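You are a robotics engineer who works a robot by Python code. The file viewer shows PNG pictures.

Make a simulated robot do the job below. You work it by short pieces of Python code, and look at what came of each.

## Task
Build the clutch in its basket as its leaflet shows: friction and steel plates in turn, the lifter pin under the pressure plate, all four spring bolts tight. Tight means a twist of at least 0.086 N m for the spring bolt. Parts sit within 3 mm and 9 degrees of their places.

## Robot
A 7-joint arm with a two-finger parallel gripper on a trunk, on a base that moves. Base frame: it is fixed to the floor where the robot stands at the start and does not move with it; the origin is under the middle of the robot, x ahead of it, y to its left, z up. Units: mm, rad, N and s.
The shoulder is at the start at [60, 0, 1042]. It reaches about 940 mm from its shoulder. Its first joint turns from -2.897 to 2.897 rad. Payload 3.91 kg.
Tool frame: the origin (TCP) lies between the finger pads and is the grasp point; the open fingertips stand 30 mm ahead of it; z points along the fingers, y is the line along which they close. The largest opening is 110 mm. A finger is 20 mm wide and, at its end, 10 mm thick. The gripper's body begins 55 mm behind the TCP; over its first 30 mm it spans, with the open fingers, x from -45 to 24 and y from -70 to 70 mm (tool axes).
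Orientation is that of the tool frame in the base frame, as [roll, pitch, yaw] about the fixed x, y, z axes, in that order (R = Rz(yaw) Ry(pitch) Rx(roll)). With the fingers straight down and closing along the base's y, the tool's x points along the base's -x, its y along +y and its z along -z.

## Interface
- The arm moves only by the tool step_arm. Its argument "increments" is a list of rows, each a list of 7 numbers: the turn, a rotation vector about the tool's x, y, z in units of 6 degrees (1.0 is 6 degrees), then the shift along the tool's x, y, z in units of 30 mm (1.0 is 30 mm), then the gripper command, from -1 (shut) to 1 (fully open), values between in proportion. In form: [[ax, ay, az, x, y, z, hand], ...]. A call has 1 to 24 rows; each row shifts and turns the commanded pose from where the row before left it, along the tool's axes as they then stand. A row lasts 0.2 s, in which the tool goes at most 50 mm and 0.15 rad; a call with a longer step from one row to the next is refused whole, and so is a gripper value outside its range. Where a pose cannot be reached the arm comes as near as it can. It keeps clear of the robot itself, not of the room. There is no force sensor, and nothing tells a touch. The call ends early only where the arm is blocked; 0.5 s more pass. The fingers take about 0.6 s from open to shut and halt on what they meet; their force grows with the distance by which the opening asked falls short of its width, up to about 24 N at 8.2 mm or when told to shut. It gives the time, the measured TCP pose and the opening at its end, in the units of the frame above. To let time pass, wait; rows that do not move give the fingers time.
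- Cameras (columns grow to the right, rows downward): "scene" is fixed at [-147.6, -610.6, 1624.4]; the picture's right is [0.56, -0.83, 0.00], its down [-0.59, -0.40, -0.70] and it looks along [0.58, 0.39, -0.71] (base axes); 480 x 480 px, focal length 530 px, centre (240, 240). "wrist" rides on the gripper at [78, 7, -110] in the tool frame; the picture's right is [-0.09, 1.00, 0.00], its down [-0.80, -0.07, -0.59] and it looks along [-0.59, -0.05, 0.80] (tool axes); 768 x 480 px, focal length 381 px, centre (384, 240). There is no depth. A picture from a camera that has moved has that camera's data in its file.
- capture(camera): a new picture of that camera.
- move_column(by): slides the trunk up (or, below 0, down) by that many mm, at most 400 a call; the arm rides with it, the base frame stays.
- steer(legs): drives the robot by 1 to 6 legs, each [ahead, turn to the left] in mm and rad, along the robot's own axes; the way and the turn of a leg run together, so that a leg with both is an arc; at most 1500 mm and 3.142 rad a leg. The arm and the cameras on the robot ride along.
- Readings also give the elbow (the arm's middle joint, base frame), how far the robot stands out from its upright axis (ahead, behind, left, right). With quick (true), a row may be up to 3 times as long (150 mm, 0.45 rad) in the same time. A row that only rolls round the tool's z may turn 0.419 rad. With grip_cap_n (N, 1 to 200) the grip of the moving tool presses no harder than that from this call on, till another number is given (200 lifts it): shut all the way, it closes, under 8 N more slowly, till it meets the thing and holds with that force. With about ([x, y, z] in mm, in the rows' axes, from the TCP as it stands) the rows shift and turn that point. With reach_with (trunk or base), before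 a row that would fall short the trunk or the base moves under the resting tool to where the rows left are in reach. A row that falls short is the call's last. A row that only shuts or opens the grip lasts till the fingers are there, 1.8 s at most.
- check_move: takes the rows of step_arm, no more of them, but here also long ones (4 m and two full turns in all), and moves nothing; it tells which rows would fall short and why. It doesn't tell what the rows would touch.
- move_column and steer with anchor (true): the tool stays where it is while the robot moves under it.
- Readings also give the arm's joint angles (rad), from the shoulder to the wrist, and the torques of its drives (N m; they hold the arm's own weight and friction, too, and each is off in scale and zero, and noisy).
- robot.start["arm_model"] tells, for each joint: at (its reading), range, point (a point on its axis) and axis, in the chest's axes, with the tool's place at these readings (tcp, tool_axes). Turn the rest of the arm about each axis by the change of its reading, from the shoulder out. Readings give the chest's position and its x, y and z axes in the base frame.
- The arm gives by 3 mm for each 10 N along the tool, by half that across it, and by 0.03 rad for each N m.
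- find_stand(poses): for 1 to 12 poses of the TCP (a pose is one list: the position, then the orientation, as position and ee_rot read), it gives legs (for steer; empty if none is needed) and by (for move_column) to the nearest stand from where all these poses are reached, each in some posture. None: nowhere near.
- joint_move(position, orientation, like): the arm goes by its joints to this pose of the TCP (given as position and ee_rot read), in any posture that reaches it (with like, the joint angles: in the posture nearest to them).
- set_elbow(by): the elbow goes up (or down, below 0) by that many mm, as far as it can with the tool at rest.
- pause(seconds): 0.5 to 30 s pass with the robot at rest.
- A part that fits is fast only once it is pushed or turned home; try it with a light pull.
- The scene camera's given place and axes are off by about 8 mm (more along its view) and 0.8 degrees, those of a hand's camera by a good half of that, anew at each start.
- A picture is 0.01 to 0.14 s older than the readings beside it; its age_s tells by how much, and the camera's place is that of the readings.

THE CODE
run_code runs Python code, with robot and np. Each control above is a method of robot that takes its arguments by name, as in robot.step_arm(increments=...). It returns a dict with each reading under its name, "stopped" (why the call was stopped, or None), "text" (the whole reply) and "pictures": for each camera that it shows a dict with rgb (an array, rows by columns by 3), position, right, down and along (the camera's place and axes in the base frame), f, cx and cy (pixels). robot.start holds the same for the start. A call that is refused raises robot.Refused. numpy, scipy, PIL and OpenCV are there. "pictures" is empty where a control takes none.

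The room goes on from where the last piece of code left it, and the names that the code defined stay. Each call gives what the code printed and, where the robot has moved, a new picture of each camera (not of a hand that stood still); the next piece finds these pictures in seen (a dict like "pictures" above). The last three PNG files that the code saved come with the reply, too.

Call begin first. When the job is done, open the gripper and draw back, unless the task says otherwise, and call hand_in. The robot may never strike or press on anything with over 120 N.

Request:
begin()

```text
The code runs in /workdir/runs/start0.
time_s: 0.0
position: [-35.6, -293.8, 1132.0]
ee_rot: [-3.141, 0.0, 3.141]
grip_width: 109.9
joint angles: [0.548, -0.457, -0.998, 2.107, -0.393, 1.314, -1.391]
joint torques: [-0.39, 3.28, 4.06, -7.66, 0.06, 0.14, 0.13]
elbow: [-83.0, 51.8, 1392.2]
trunk travel left (down, up): [-487.0, 123.0]
robot x, y, heading: [-1.8, 1.0, 0.003]
stands out: [250.0, 250.0, 258.0, 364.0]
chest position: [-0.5, -0.1, 1041.5]
chest axes: [[1.0, 0.0, 0.0001], [0.0, 1.0, 0.0], [-0.0001, 0.0, 1.0]]
at 0 s; pictures: scene, wrist
```

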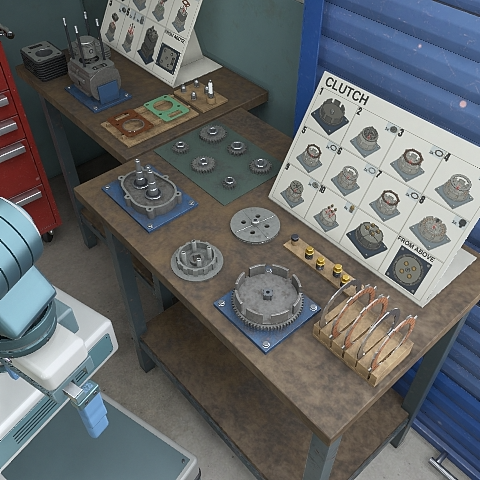

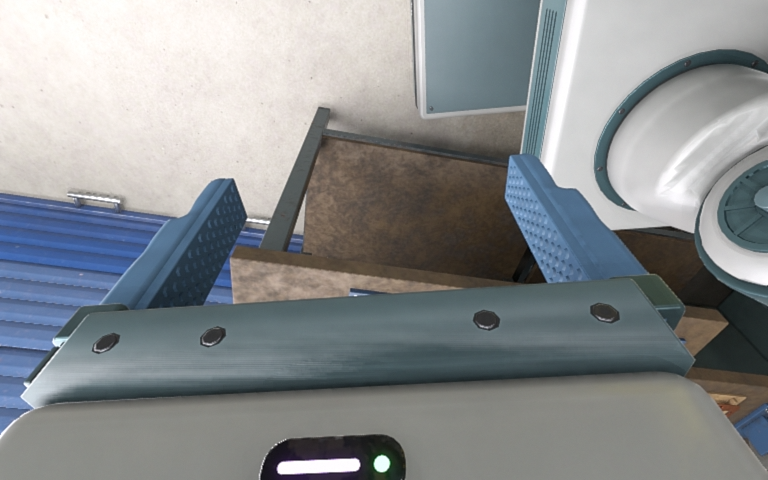

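```python
from PIL import Image
import cv2
s=robot.start
for k,v in s.items():
    if k not in('pictures','text'): print(k,v)
for c,p in s['pictures'].items():
    print(c,{k:v for k,v in p.items() if k!='rgb'})
im=s['pictures']['scene']['rgb']
Image.fromarray(im).crop((260,60,480,320)).resize((1100,1300),Image.LANCZOS).save('a.png')
Image.fromarray(im).crop((150,190,430,400)).resize((1400,1050),Image.LANCZOS).save('b.png')
```

```text
stopped None
time_s 0.0
position [-35.6, -293.8, 1132.0]
ee_rot [-3.141, 0.0, 3.141]
grip_width 109.9
joint angles [0.548, -0.457, -0.998, 2.107, -0.393, 1.314, -1.391]
joint torques [-0.39, 3.28, 4.06, -7.66, 0.06, 0.14, 0.13]
elbow [-83.0, 51.8, 1392.2]
trunk travel left (down, up) [-487.0, 123.0]
robot x, y, heading [-1.8, 1.0, 0.003]
stands out [250.0, 250.0, 258.0, 364.0]
chest position [-0.5, -0.1, 1041.5]
chest axes [[1.0, 0.0, 0.0001], [0.0, 1.0, 0.0], [-0.0001, 0.0, 1.0]]
arm_model {'at': [0.54891, -0.45675, -0.9978, 2.10749, -0.39287, 1.31441, -1.39155], 'range': [[-2.86234, 2.86234], [-1.46608, 2.05949], [-2.56563, 2.56563], [0.03491, 2.56563], [-2.86234, 2.86234], [-2.00713, 2.00713], [-3.00197, 3.00197]], 'point': [[60.1, 0.0, -159.9], [60.1, 0.0, 0.1], [17.2, 26.2, 102.4], [-83.8, 50.7, 350.2], [-77.1, -67.2, 355.6], [-36.1, -293.7, 295.3], [-36.1, -293.8, 225.3]], 'axis': [[-0.0001, 0.0, -1.0], [0.5217, 0.8531, 0.0], [-0.3762, 0.23, 0.8975], [0.9263, 0.0691, 0.3705], [0.1724, -0.9519, -0.2534], [0.984, 0.1782, 0.0001], [0.0001, -0.0002, -1.0]], 'slides': [False, False, False, False, False, False, False], 'tcp': [-36.1, -293.8, 90.3], 'tool_axes': [[-1.0, 0.0002, -0.0001], [0.0002, 1.0, -0.0002], [0.0001, -0.0002, -1.0]]}
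scene {'position': array([-147.6, -610.6, 1624.4]), 'right': array([ 0.5563, -0.831 ,  0.    ]), 'down': array([-0.5936, -0.3974, -0.6998]), 'along': array([ 0.5815,  0.3893, -0.7144]), 'f': 529.8, 'cx': 240.0, 'cy': 240.0, 'age_s': 0.108}
wrist {'position': array([-114.9, -285.6, 1242.3]), 'right': array([0.0862, 0.9963, 0.    ]), 'down': array([ 0.7999, -0.0692,  0.5961]), 'along': array([ 0.5939, -0.0513, -0.8029]), 'f': 381.4, 'cx': 384.0, 'cy': 240.0, 'age_s': 0.132}
at 0 s; pictures: a.png, b.png
```

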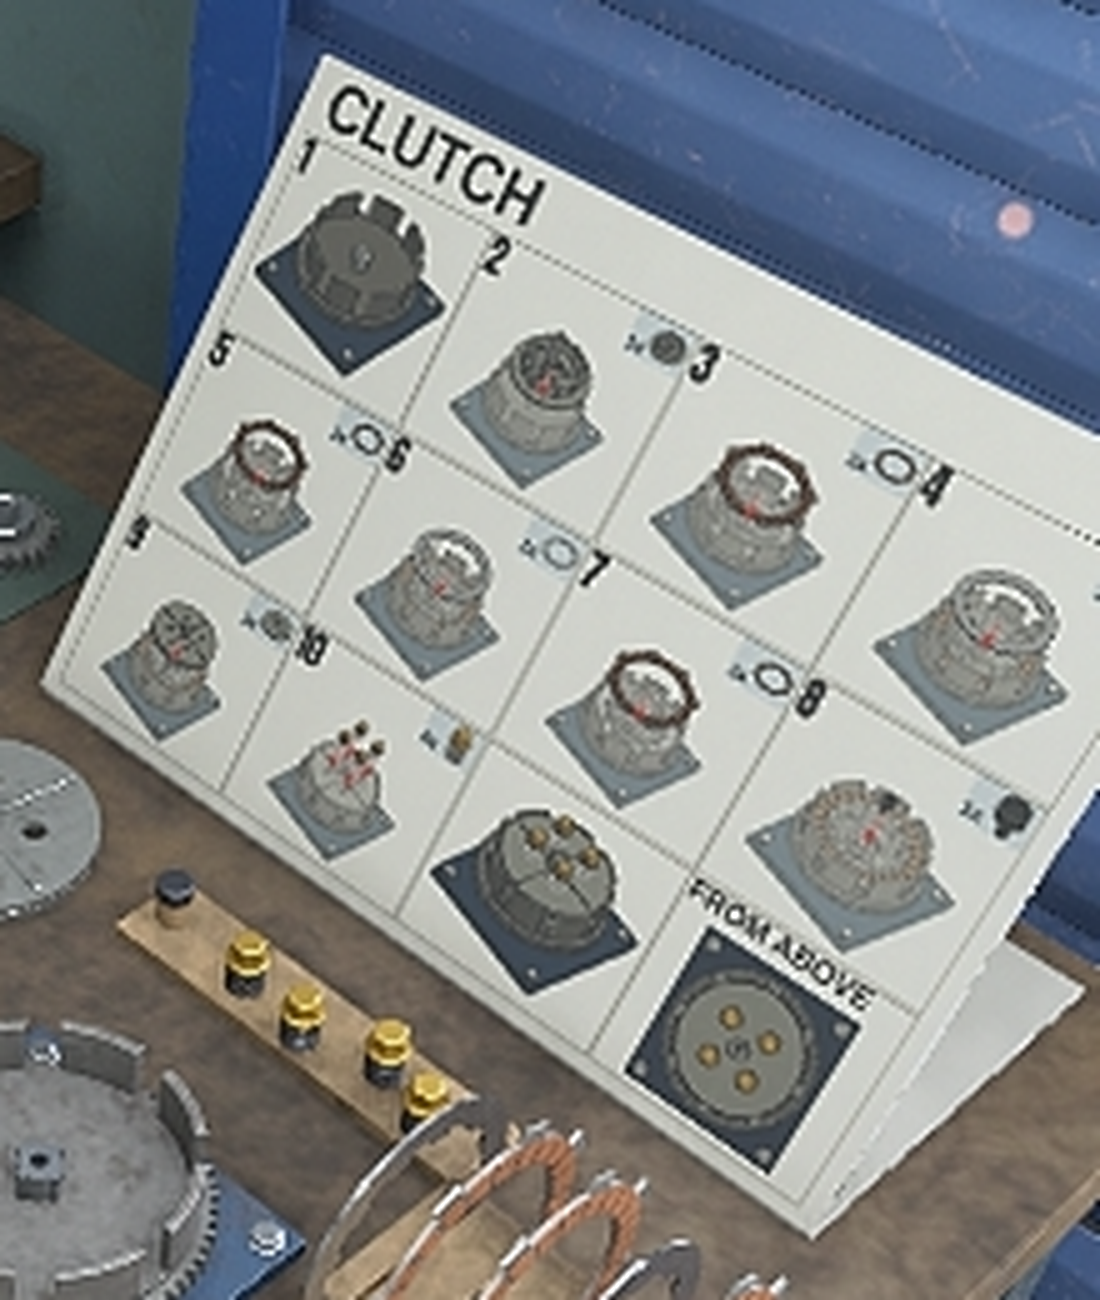

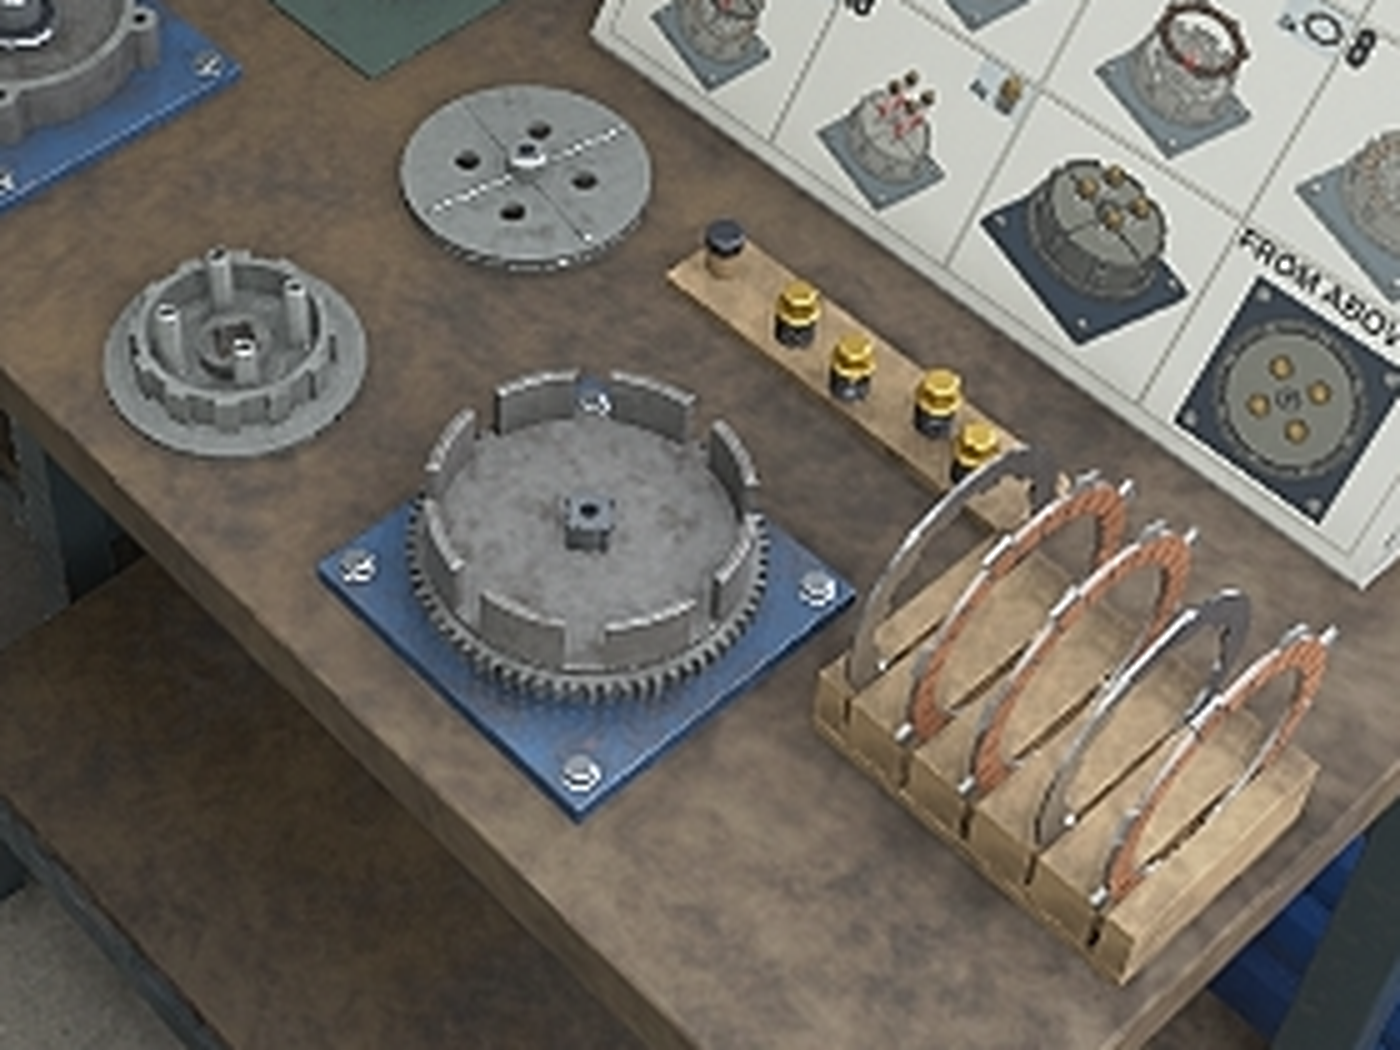

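```python
from scipy.spatial.transform import Rotation as Rot
np.set_printoptions(precision=2,suppress=True,linewidth=160)
def ray(p,u,v):
    d=p['along']+p['right']*(u-p['cx'])/p['f']+p['down']*(v-p['cy'])/p['f']
    return np.array(p['position'],float),d/np.linalg.norm(d)
def onz(p,u,v,z):
    o,d=ray(p,u,v); return o+d*(z-o[2])/d[2]
def proj(p,X):
    X=np.asarray(X,float)-p['position']
    z=X@p['along']
    return np.stack([p['cx']+p['f']*(X@p['right'])/z,p['cy']+p['f']*(X@p['down'])/z],-1)
def tri(obs):
    A=np.zeros((3,3));b=np.zeros(3)
    for p,u,v in obs:
        o,d=ray(p,u,v);M=np.eye(3)-np.outer(d,d);A+=M;b+=M@o
    X=np.linalg.solve(A,b)
    return X,[np.round(proj(p,X)-[u,v],1) for p,u,v in obs]
S0=s['pictures']['scene'];W0=s['pictures']['wrist']
print(tri([(S0,329,441),(W0,231,258)]))
for z in (750,800,850,900):
    print(z,[onz(S0,*q,z) for q in [(329,441),(74,188),(268,293),(197,260),(255,225),(360,330),(266,353),(214,304),(321,308)]])
```

```text
(array([ 215.6 , -531.73,  821.32]), [array([-0.3,  3.6]), array([1.9, 3.2])])
750 [array([ 253.73, -522.32,  750.  ]), array([482.71, 321.98, 750.  ]), array([ 467.19, -269.91,  750.  ]), array([459.01, -89.2 , 750.  ]), array([ 625.42, -135.97,  750.  ]), array([ 489.  , -470.44,  750.  ]), array([ 340.59, -343.56,  750.  ]), array([ 380.47, -192.44,  750.  ]), array([ 494.28, -380.92,  750.  ])]
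800 [array([ 230.78, -527.37,  800.  ]), array([446.66, 268.65, 800.  ]), array([ 432.04, -289.39,  800.  ]), array([ 424.33, -119.02,  800.  ]), array([ 581.22, -163.11,  800.  ]), array([ 452.6 , -478.45,  800.  ]), array([ 312.67, -358.83,  800.  ]), array([ 350.27, -216.35,  800.  ]), array([ 457.58, -394.06,  800.  ])]
850 [array([ 207.83, -532.41,  850.  ]), array([410.62, 215.33, 850.  ]), array([ 396.88, -308.87,  850.  ]), array([ 389.64, -148.83,  850.  ]), array([ 537.02, -190.25,  850.  ]), array([ 416.2 , -486.47,  850.  ]), array([ 284.76, -374.1 ,  850.  ]), array([ 320.07, -240.26,  850.  ]), array([ 420.87, -407.19,  850.  ])]
900 [array([ 184.88, -537.46,  900.  ]), array([374.58, 162.  , 900.  ]), array([ 361.73, -328.35,  900.  ]), array([ 354.95, -178.65,  900.  ]), array([ 492.81, -217.39,  900.  ]), array([ 379.8 , -494.48,  900.  ]), array([ 256.84, -389.37,  900.  ]), array([ 289.88, -264.17,  900.  ]), array([ 384.17, -420.32,  900.  ])]
at 0 s; pictures: none, as the robot has not moved
```

```python
ST={'r':s,'g':1.0}
def Rm(r): return Rot.from_euler('xyz',r['ee_rot']).as_matrix()
def P(r=None): return np.array((r or ST['r'])['position'],float)
def RR(r=None): return Rm(r or ST['r'])
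RD=np.diag([-1.,1,-1])
def Rz(d): return Rot.from_euler('z',d,degrees=True).as_matrix()
def Ry(d): return Rot.from_euler('y',d,degrees=True).as_matrix()
def Rx(d): return Rot.from_euler('x',d,degrees=True).as_matrix()
def rows_between(p0,R0,p1,R1,g,step=35,astep=7.5):
    rv=Rot.from_matrix(R0.T@R1).as_rotvec()
    n=int(max(1,np.ceil(np.linalg.norm(p1-p0)/step),np.ceil(np.degrees(np.linalg.norm(rv))/astep)))
    rows=[];R=R0.copy();dp=(p1-p0)/n
    for i in range(n):
        rows.append(list(np.degrees(rv/n)/6)+list(R.T@dp/30)+[g])
        R=R@Rot.from_rotvec(rv/n).as_matrix()
    return [[float(x) for x in r] for r in rows]
def show(r):
    print('t',r['time_s'],'pos',r['position'],'rot',r['ee_rot'],'w',r['grip_width'],'q',r['joint angles'],'stop',r['stopped'])
p1=np.array([330,-300,1100.])
rows=rows_between(P(),RR(),p1,RD,1.0)
print(robot.check_move(increments=rows)['text'])
r=robot.step_arm(increments=rows);ST['r']=r
print(r['text']); print(r.keys(), r['pictures'].keys())
```

```text
every row is in reach
time_s: 2.8
position: [328.9, -299.1, 1099.2]
ee_rot: [-3.141, -0.002, 3.141]
grip_width: 109.9
joint angles: [0.267, 0.103, -0.611, 1.92, 0.063, 1.14, -0.901]
joint torques: [-0.22, -9.59, 0.04, -7.44, 0.17, 0.03, 0.08]
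elbow: [122.2, -37.9, 1416.2]
joints allow a turn about the tool's z of: [4.887, -2.094]
trunk travel left (down, up): [-487.0, 123.0]
robot x, y, heading: [-1.8, 1.0, 0.003]
stands out: [385.0, 250.0, 258.0, 369.0]
chest position: [-0.8, 0.0, 1041.5]
chest axes: [[1.0, 0.0, 0.0005], [0.0, 1.0, -0.0001], [-0.0005, 0.0001, 1.0]]
dict_keys(['stopped', 'text', 'time_s', 'position', 'ee_rot', 'grip_width', 'joint angles', 'joint torques', 'elbow', "joints allow a turn about the tool's z of", 'trunk travel left (down, up)', 'robot x, y, heading', 'stands out', 'chest position', 'chest axes', 'pictures']) dict_keys([])
at 3 s; pictures: scene, wrist
```

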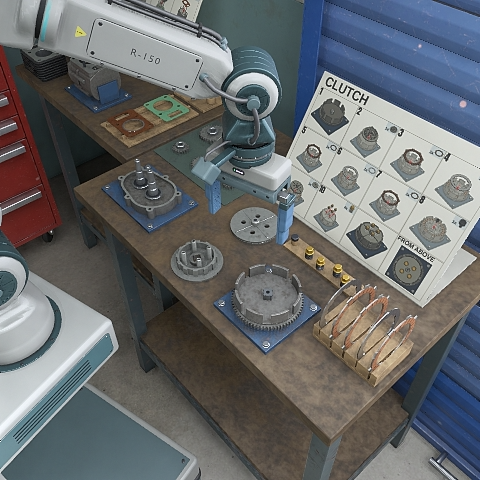

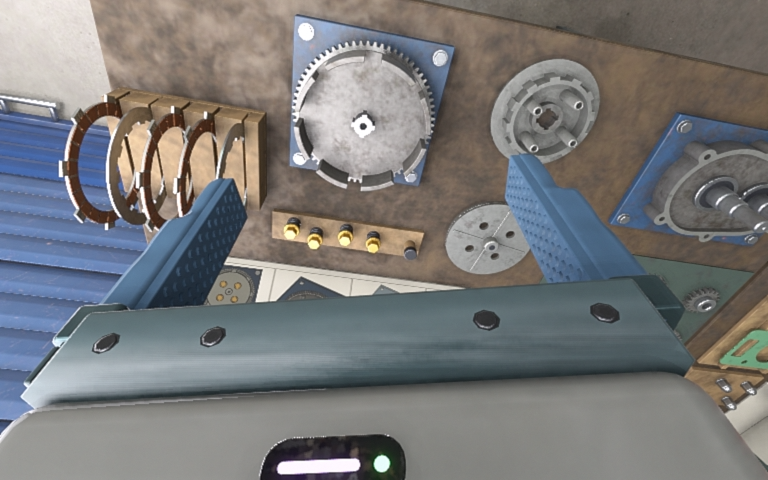

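```python
PICS={}
def snap(name,cam='wrist'):
    r=robot.capture(camera=cam); p=dict(r['pictures'][cam]); 
    p['tp']=P(r) if 'position' in r else P(); p['tR']=RR(r) if 'ee_rot' in r else RR()
    PICS[name]=p; return p
def run(rows,**kw):
    for i in range(0,len(rows),24):
        r=robot.step_arm(increments=rows[i:i+24],**kw);ST['r']=r
        if r['stopped']: print('STOPPED',r['stopped'],r['text']);return r
    return r
def goto(p,R=None,g=None,step=35,astep=7.5,v=True,**kw):
    if g is not None: ST['g']=g
    if R is None: R=ST.get('R',RD)
    ST['R']=R; ST['p']=np.array(p,float)
    r=run(rows_between(P(),RR(),np.array(p,float),R,ST['g'],step,astep),**kw)
    if v: print('->',r['position'],'err',P()-p,np.degrees(Rot.from_matrix(RR()@R.T).as_rotvec()),'w',r['grip_width'],'q',r['joint angles'])
    return r
def crop(p,box,sc,name,rot=False):
    im=Image.fromarray(p['rgb']).crop(box); im=im.resize((int(im.width*sc),int(im.height*sc)),Image.BICUBIC)
    if rot: im=im.rotate(180)
    im.save(name)
p=snap('v1');print({k:v for k,v in p.items() if k!='rgb'})
for i in range(2):
    r=robot.step_arm(increments=[[0,0,0,0,0,0,1]]);ST['r']=r;show(r)
goto([400,-300,980.],RD)
p=snap('v2')
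crop(p,(200,0,560,300),3.5,'a.png')
```

```text
{'position': array([ 251.4, -292. , 1209.8]), 'right': array([0.09, 1.  , 0.  ]), 'down': array([ 0.8 , -0.07,  0.59]), 'along': array([ 0.59, -0.05, -0.81]), 'f': 381.4, 'cx': 384.0, 'cy': 240.0, 'age_s': 0.117, 'tp': array([ 328.9, -299.1, 1099.2]), 'tR': array([[-1.,  0., -0.],
       [ 0.,  1., -0.],
       [ 0., -0., -1.]])}
t 3.1 pos [328.8, -299.2, 1099.0] rot [-3.141, 0.0, 3.141] w 109.9 q [0.267, 0.101, -0.611, 1.922, 0.063, 1.138, -0.902] stop None
t 3.4 pos [328.8, -299.2, 1098.9] rot [-3.141, 0.0, 3.141] w 109.9 q [0.267, 0.101, -0.611, 1.922, 0.063, 1.138, -0.902] stop None
-> [399.7, -301.5, 980.5] err [-0.3 -1.5  0.5] [-0.03  0.   -0.03] w 109.9 q [0.298, 0.389, -0.52, 1.937, 0.246, 0.878, -0.946]
at 5 s; pictures: scene, wrist, a.png
```

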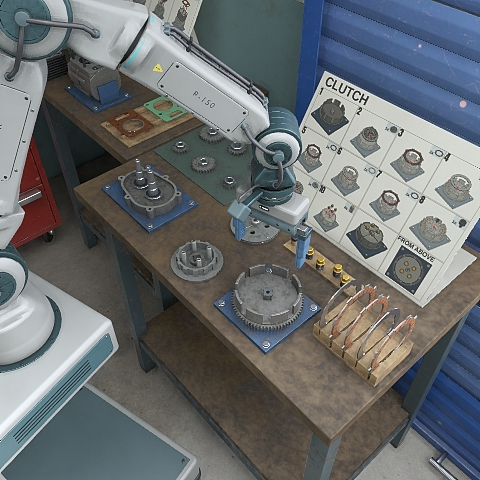

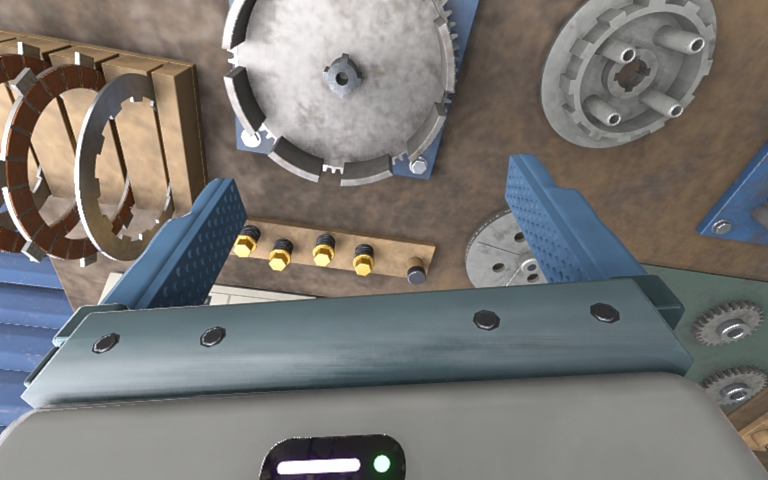

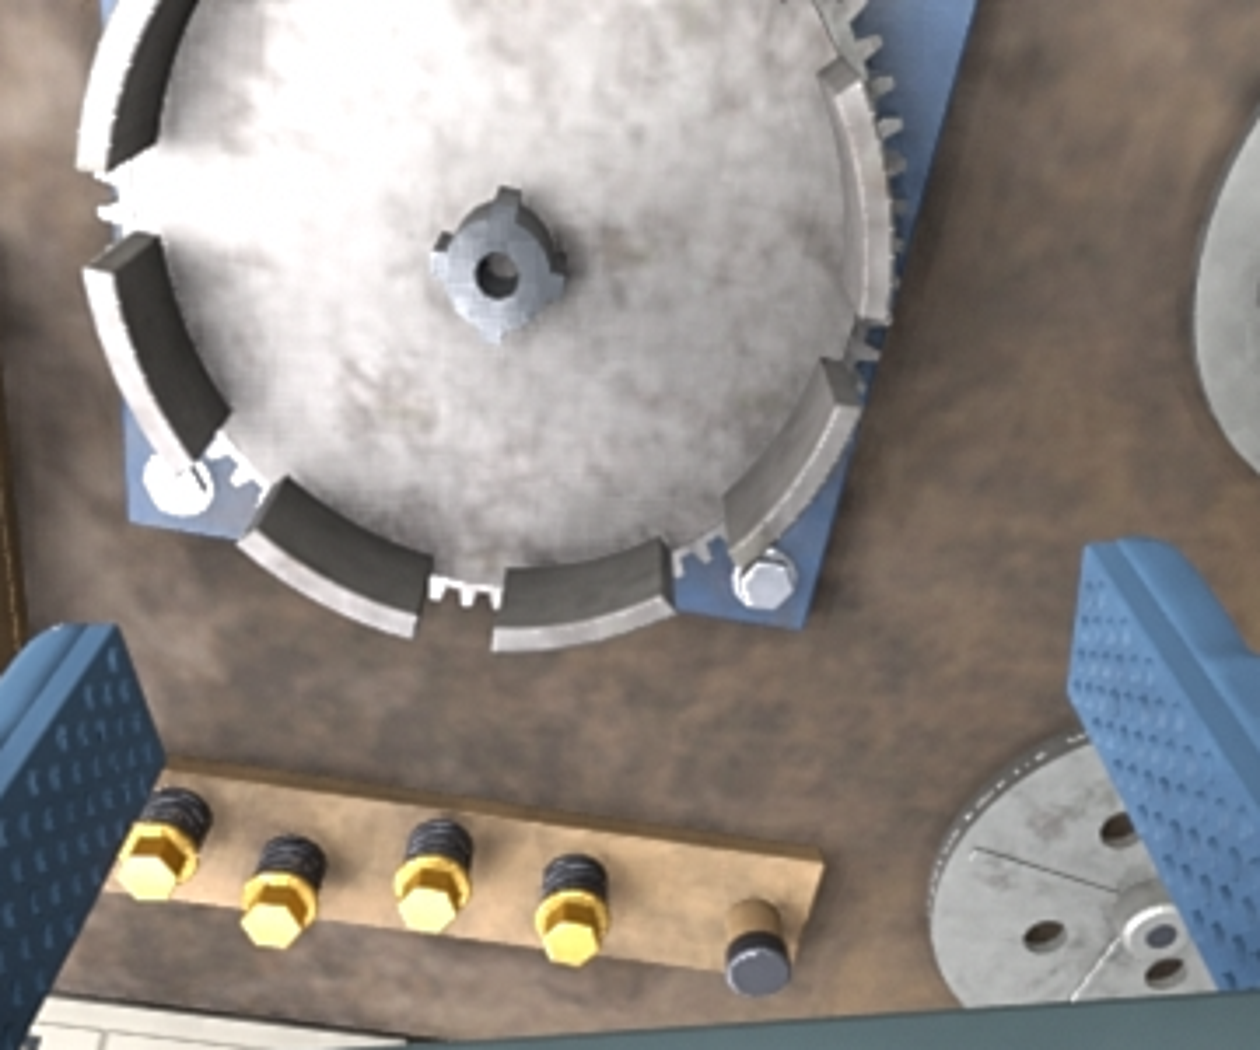

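```python
goto([420,-300,1080.],RD)
goto([500,-330,1080.],Ry(-40)@RD)
p=snap('l1')
crop(p,(100,0,668,300),2.6,'a.png',True)
```

```text
-> [421.0, -299.8, 1081.8] err [1.  0.2 1.8] [-0.03  0.   -0.03] w 109.9 q [0.253, 0.295, -0.538, 1.74, 0.164, 1.15, -0.838]
-> [499.9, -328.9, 1079.0] err [-0.1  1.1 -1. ] [ 0.02 -0.11  0.16] w 109.9 q [0.55, 0.284, -0.319, 1.885, 0.983, 0.728, -1.52]
at 8 s; pictures: scene, wrist, a.png
```

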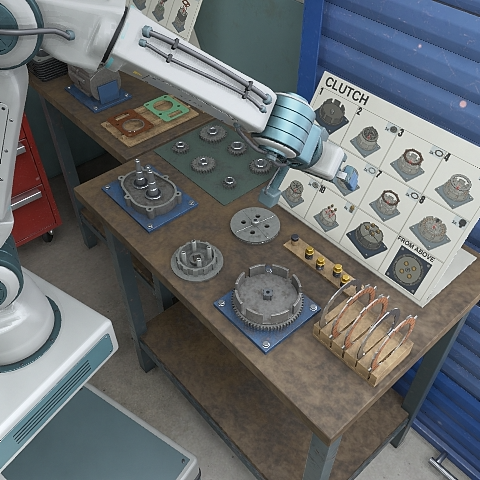

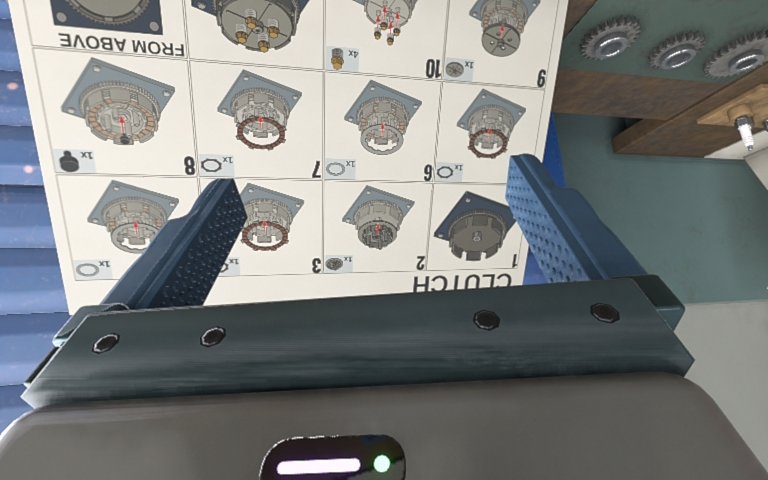

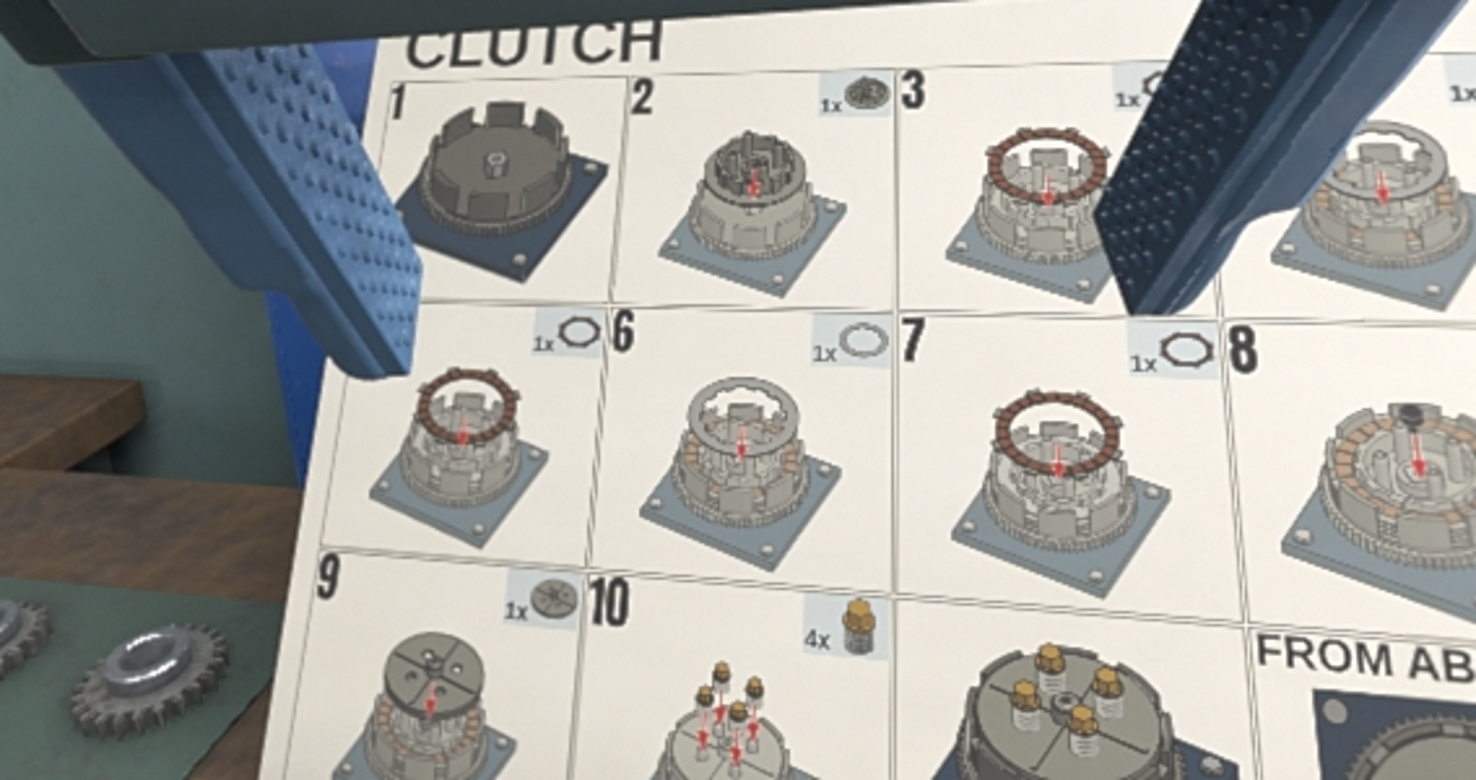

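```python
goto([540,-350,980.],Ry(-32)@RD)
p=snap('l2')
crop(p,(60,0,628,300),2.6,'a.png',True)
```

```text
-> [539.3, -349.5, 980.1] err [-0.7  0.5  0.1] [ 0.13 -0.09  0.11] w 109.9 q [0.503, 0.536, -0.337, 1.768, 0.984, 0.672, -1.501]
at 9 s; pictures: scene, wrist, a.png
```

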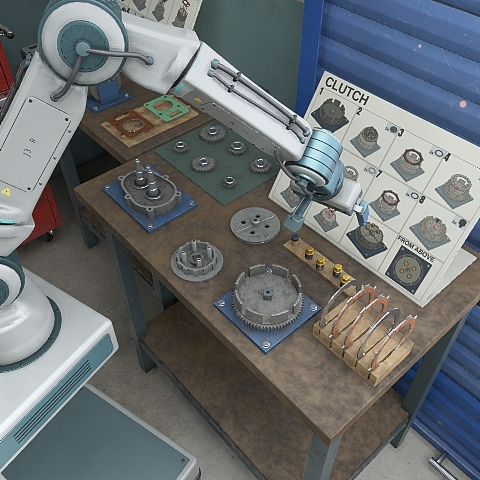

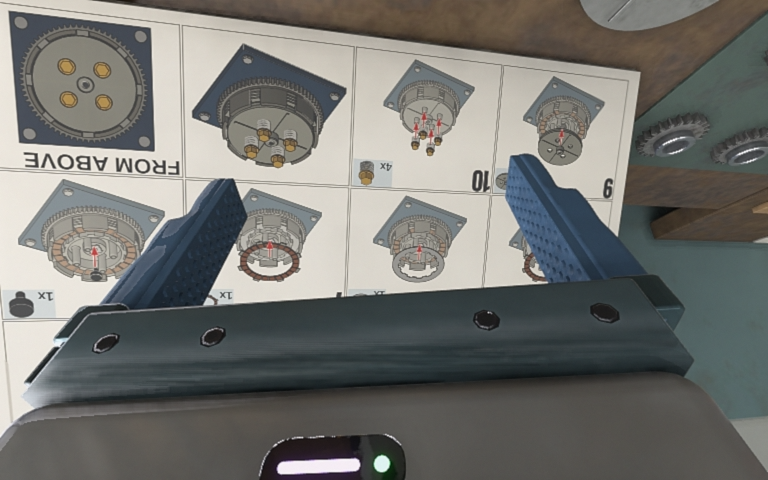

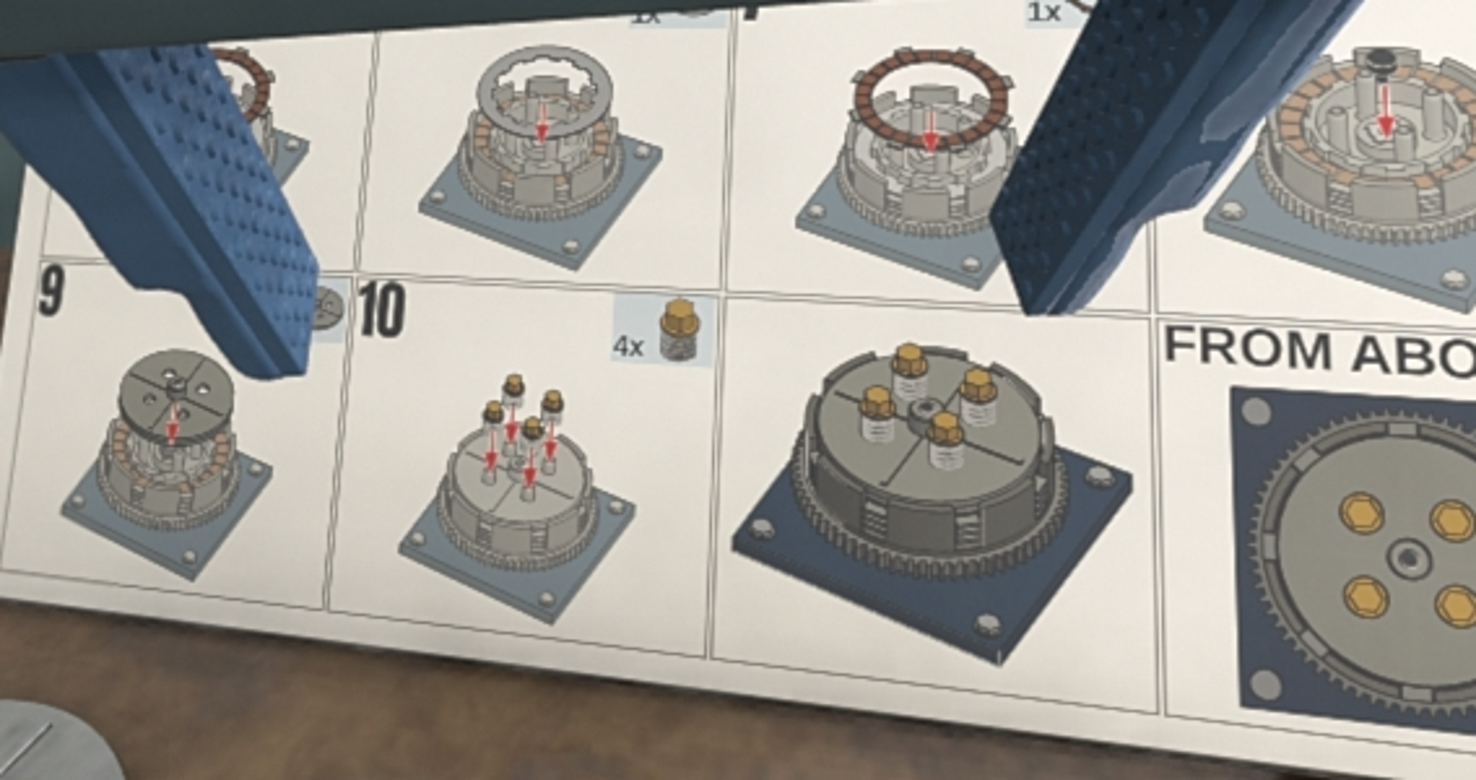

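```python
goto([450,-300,1030.],RD)
B0=np.array([410,-300.,0])
def view(name,c,yaw,z,back=30,tilt=0,roll=0):
    R=Rz(yaw)@Rx(roll)@Ry(-tilt)@RD
    p=np.array([c[0],c[1],z])-Rz(yaw)@np.array([back,0,0])
    goto(p,R); robot.pause(seconds=0.5); return snap(name)
view('c0',B0,0,1020)
view('c1',B0,45,1020)
view('c2',B0,90,1020)
view('c3',B0,-45,1020)
view('c4',B0,-90,1020)
view('c5',B0,-135,1020)
view('c6',B0,-180,1020)
def sheet(names,fn,box=(0,0,768,300),cols=2,sc=1):
    ims=[Image.fromarray(PICS[n]['rgb']).crop(box) for n in names]
    ims=[i.resize((int(i.width*sc),int(i.height*sc)),Image.BICUBIC) for i in ims]
    w,h=ims[0].size;rows=(len(ims)+cols-1)//cols
    o=Image.new('RGB',(w*cols,h*rows))
    for i,m in enumerate(ims): o.paste(m,((i%cols)*w,(i//cols)*h))
    o.save(fn)
sheet(['c%d'%i for i in range(7)],'a.png')
```

```text
-> [450.7, -299.8, 1029.2] err [ 0.7  0.2 -0.8] [-0.21 -0.06 -0.38] w 109.9 q [0.152, 0.436, -0.654, 1.744, 0.298, 1.059, -0.901]
-> [381.3, -300.8, 1021.0] err [ 1.3 -0.8  1. ] [0.32 0.17 0.15] w 109.9 q [0.182, 0.319, -0.682, 1.934, 0.243, 0.977, -0.981]
-> [387.7, -320.9, 1020.6] err [-1.09  0.31  0.6 ] [0.02 0.27 0.18] w 109.9 q [0.33, 0.344, -0.539, 1.871, 0.204, 0.986, -1.749]
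-> [409.2, -330.6, 1019.2] err [-0.8 -0.6 -0.8] [-0.17 -0.09  0.1 ] w 109.9 q [0.473, 0.372, -0.358, 1.796, 0.152, 0.995, -2.463]
-> [389.5, -278.4, 1019.6] err [ 0.71  0.39 -0.4 ] [-0.18 -0.31 -0.24] w 109.9 q [-0.045, 0.347, -0.895, 1.97, 0.328, 0.97, -0.22]
-> [409.5, -269.3, 1020.5] err [-0.5  0.7  0.5] [ 0.06  0.03 -0.1 ] w 109.9 q [-0.176, 0.442, -1.044, 1.929, 0.447, 1.028, 0.508]
-> [430.9, -277.7, 1019.9] err [-0.31  1.09 -0.1 ] [0.19 0.02 0.09] w 109.9 q [-0.234, 0.606, -1.199, 1.852, 0.627, 1.133, 1.161]
-> [440.3, -301.7, 1020.8] err [ 0.3 -1.7  0.8] [-0.21  0.12 -0.23] w 109.9 q [-0.218, 0.77, -1.33, 1.778, 0.787, 1.253, 1.82]
at 28 s; pictures: scene, wrist, a.png
```

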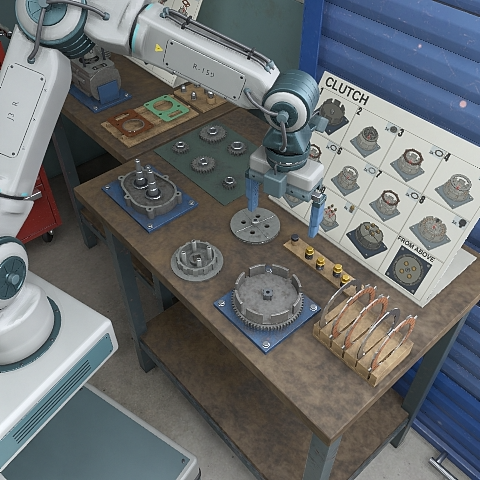

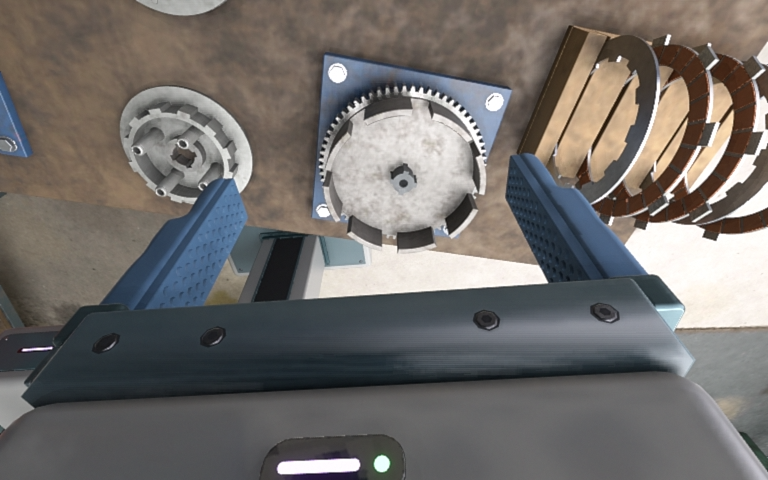

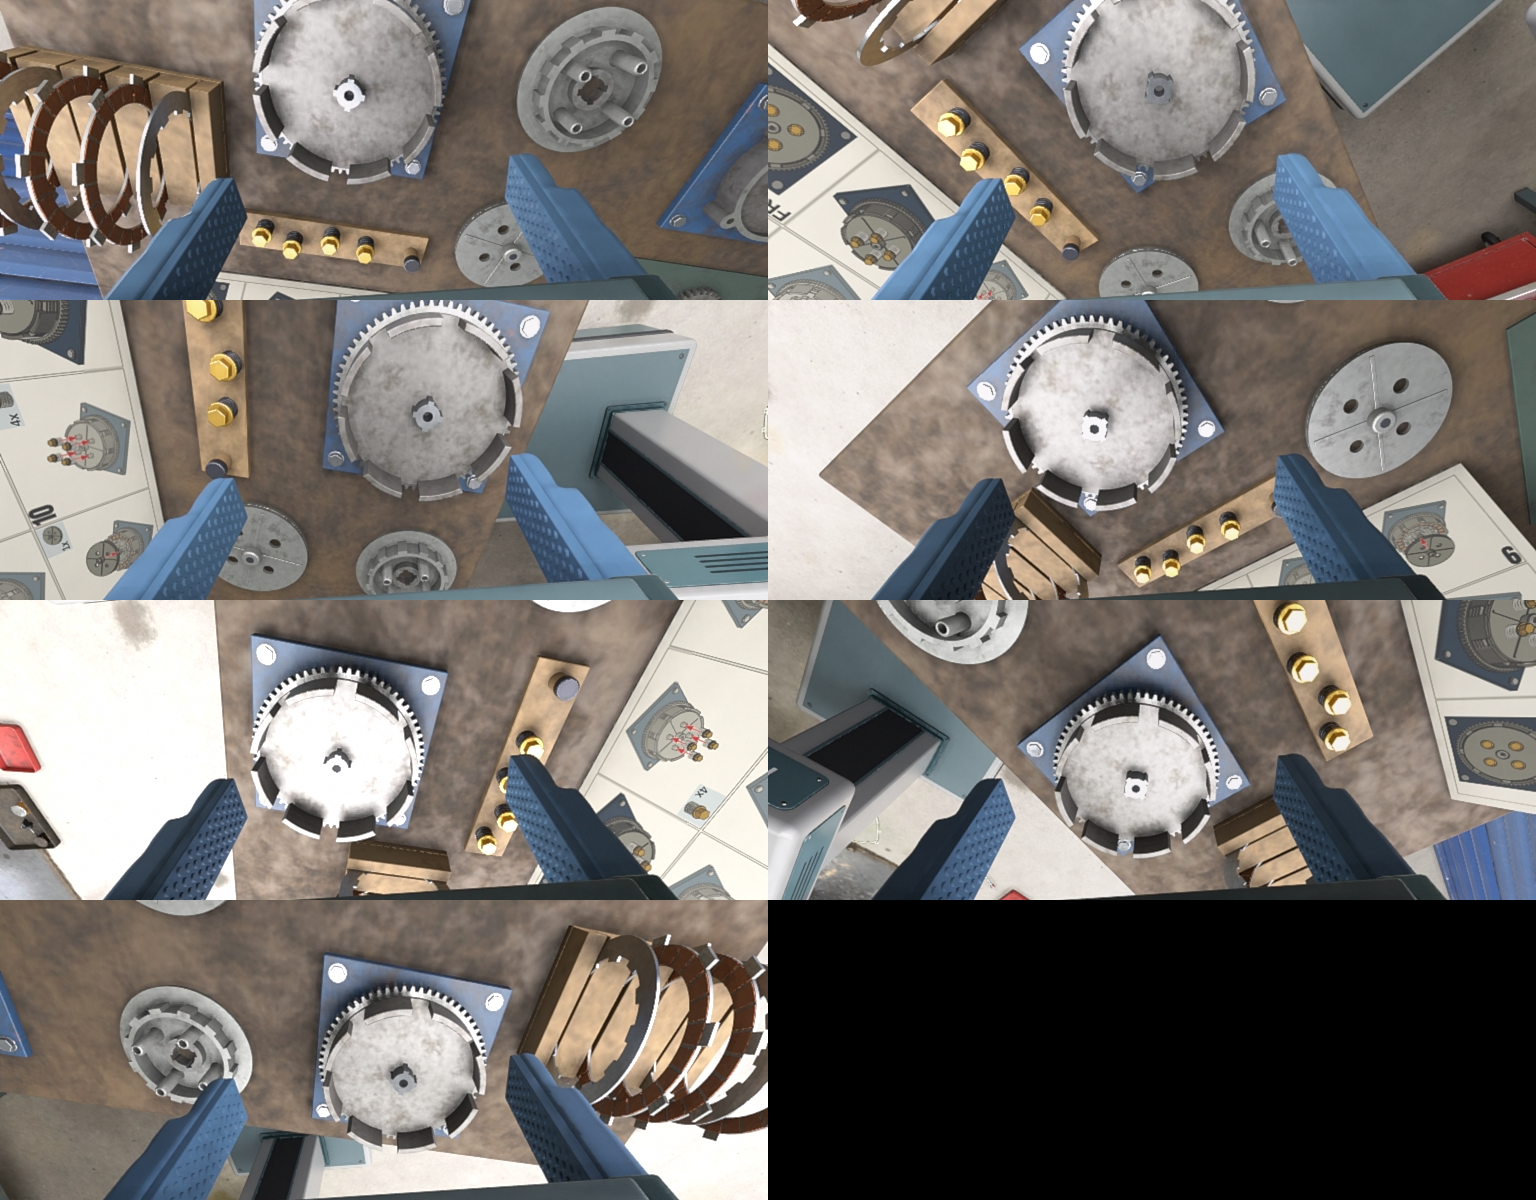

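```python
view('c7',[395,-290],-90,1020,back=-30,tilt=-20)
view('c8',[395,-290],0,1000,back=0,tilt=-20)
view('c9',[395,-290],0,980,back=110,tilt=20)
view('c10',[395,-290],0,950,back=20)
view('c11',[395,-230],0,980,back=30,roll=-20)
view('h0',[400,-135],0,950,back=20)
view('h1',[400,-135],-90,950,back=20)
view('p0',[550,-170],0,960,back=20)
view('p1',[520,-170],-45,960,back=20)
sheet(['c7','c8','c9','c10','c11','h0','h1','p0','p1'],'a.png')
```

```text
-> [395.2, -320.0, 1019.5] err [ 0.2  0.  -0.5] [ 0.05 -0.25  0.49] w 109.9 q [0.25, 0.597, -0.864, 1.686, 0.606, 1.431, 0.265]
-> [394.9, -290.3, 999.8] err [-0.1 -0.3 -0.2] [-0.03  0.17 -0.14] w 109.9 q [0.155, 0.508, -0.616, 1.768, 0.054, 1.216, -0.771]
-> [285.2, -289.5, 980.6] err [0.2 0.5 0.6] [0.25 0.12 0.12] w 109.9 q [0.546, 0.115, -0.56, 2.342, 0.648, 0.644, -1.613]
-> [375.3, -291.2, 949.6] err [ 0.3 -1.2 -0.4] [-0.43  0.17 -0.43] w 109.9 q [0.237, 0.405, -0.602, 2.056, 0.314, 0.768, -1.023]
-> [365.0, -229.7, 980.2] err [0.  0.3 0.2] [0.03 0.   0.32] w 109.9 q [-0.354, 0.204, -0.913, 2.3, -0.262, 0.548, -0.326]
-> [380.2, -135.5, 948.6] err [ 0.2 -0.5 -1.4] [ 0.03 -0.34 -0.21] w 109.9 q [-0.19, 0.216, -0.648, 2.313, 0.216, 0.661, -0.614]
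-> [399.7, -113.7, 950.1] err [-0.3  1.3  0.1] [0.11 0.15 0.24] w 109.9 q [-0.541, 0.321, -0.979, 2.274, 0.408, 0.728, 0.841]
-> [529.1, -170.3, 960.9] err [-0.9 -0.3  0.9] [0.09 0.23 0.03] w 109.9 q [-0.033, 0.525, -0.501, 1.791, 0.309, 0.911, -0.606]
-> [506.4, -155.4, 960.0] err [0.54 0.46 0.  ] [-0.15 -0.18 -0.24] w 109.9 q [-0.215, 0.511, -0.707, 1.895, 0.419, 0.885, 0.093]
at 50 s; pictures: scene, wrist, a.png
```

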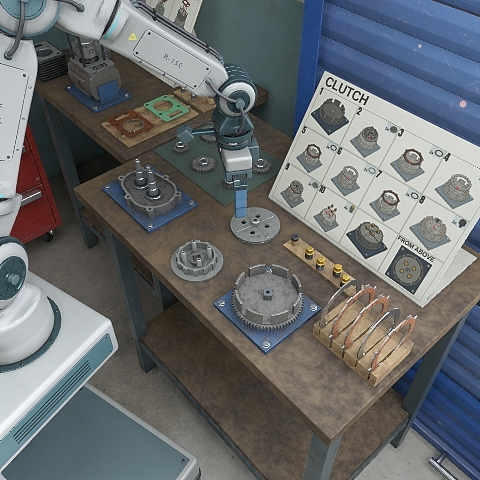

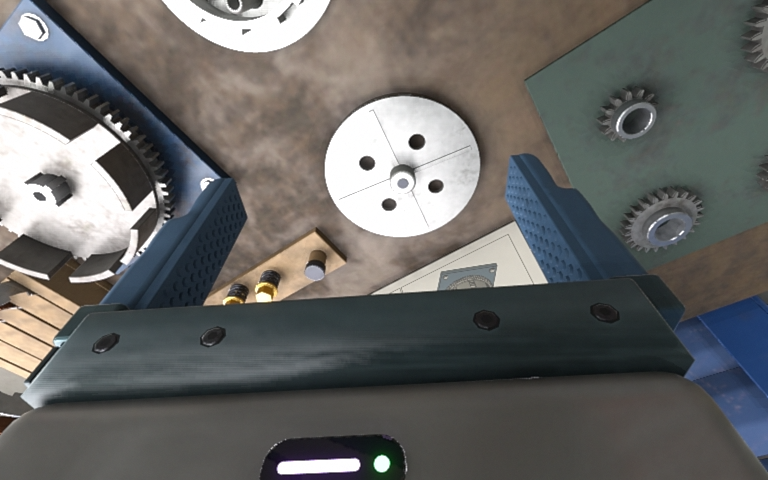

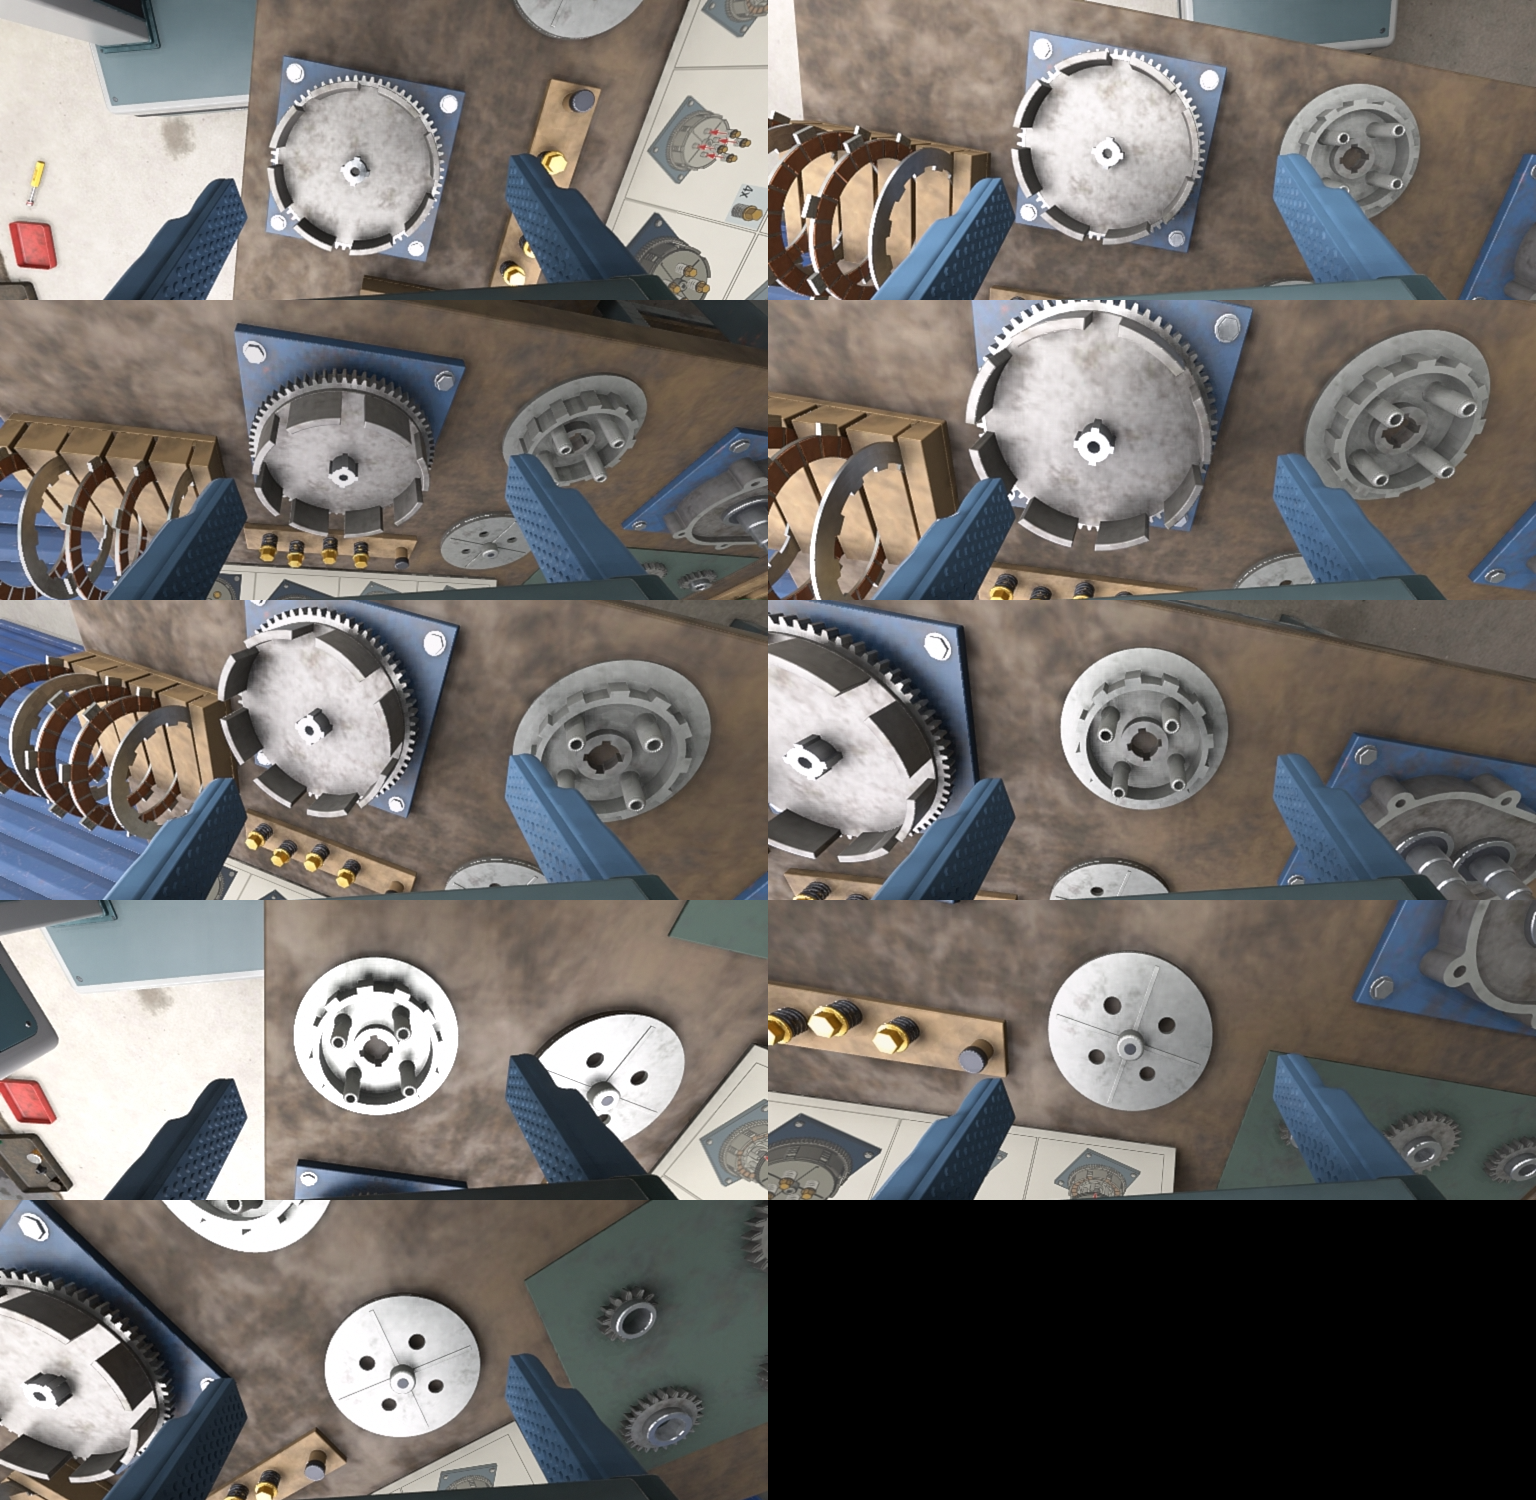

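```python
from scipy.optimize import least_squares
import scipy.sparse as sp, time
def camR(p): return np.stack([p['right'],p['down'],p['along']],1)
def ortho(p,x0,x1,y0,y1,z,res=0.5,gray=False):
    # image: up = +x, left = +y
    xs=np.arange(x1,x0,-res);ys=np.arange(y1,y0,-res)
    X,Y=np.meshgrid(xs,ys,indexing='ij')
    Pw=np.stack([X,Y,np.full_like(X,z)],-1)
    uv=proj(p,Pw).astype(np.float32)
    dep=(Pw-p['position'])@p['along']
    uv[dep<10]=-100
    uv-=PIXOFF
    return cv2.remap(p['rgb'],uv[...,0],uv[...,1],cv2.INTER_CUBIC),uv
PIXOFF=0.5
mask=np.zeros((480,768),np.uint8)
cv2.fillPoly(mask,[np.array([(0,0),(767,0),(767,260),(650,265),(580,180),(525,145),(500,150),(498,205),(535,275),(215,295),(255,218),(240,170),(210,170),(160,220),(90,295),(0,300)])],1)
names=['v1','v2']+['c%d'%i for i in range(12)]+['h0','h1','p0','p1']
X0,X1,Y0,Y1,ZT=250,700,-520,60,822.
OR={}
for n in names:
    p=PICS[n];o,uv=ortho(p,X0,X1,Y0,Y1,ZT,0.75)
    m=cv2.remap(mask,uv[...,0],uv[...,1],cv2.INTER_NEAREST)
    g=np.log(o.astype(np.float32).mean(2)+10)
    g=cv2.GaussianBlur(g,(0,0),1.2)-cv2.GaussianBlur(g,(0,0),7)
    # table-coloured pixels
    f=o.astype(np.float32); tab=((f[...,0]>f[...,2]*1.04)&(f.mean(2)<200)&(f[...,0]<f[...,2]*1.9)).astype(np.uint8)
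    OR[n]=(g,m,tab,o)
Image.fromarray(np.hstack([OR['c0'][3],OR['c6'][3]])).save('a.png')
Image.fromarray(np.clip(np.hstack([OR['c0'][0],OR['c6'][0]])*1500+128,0,255).astype(np.uint8)).save('b.png')
```

```text
at 50 s; pictures: a.png, b.png
```

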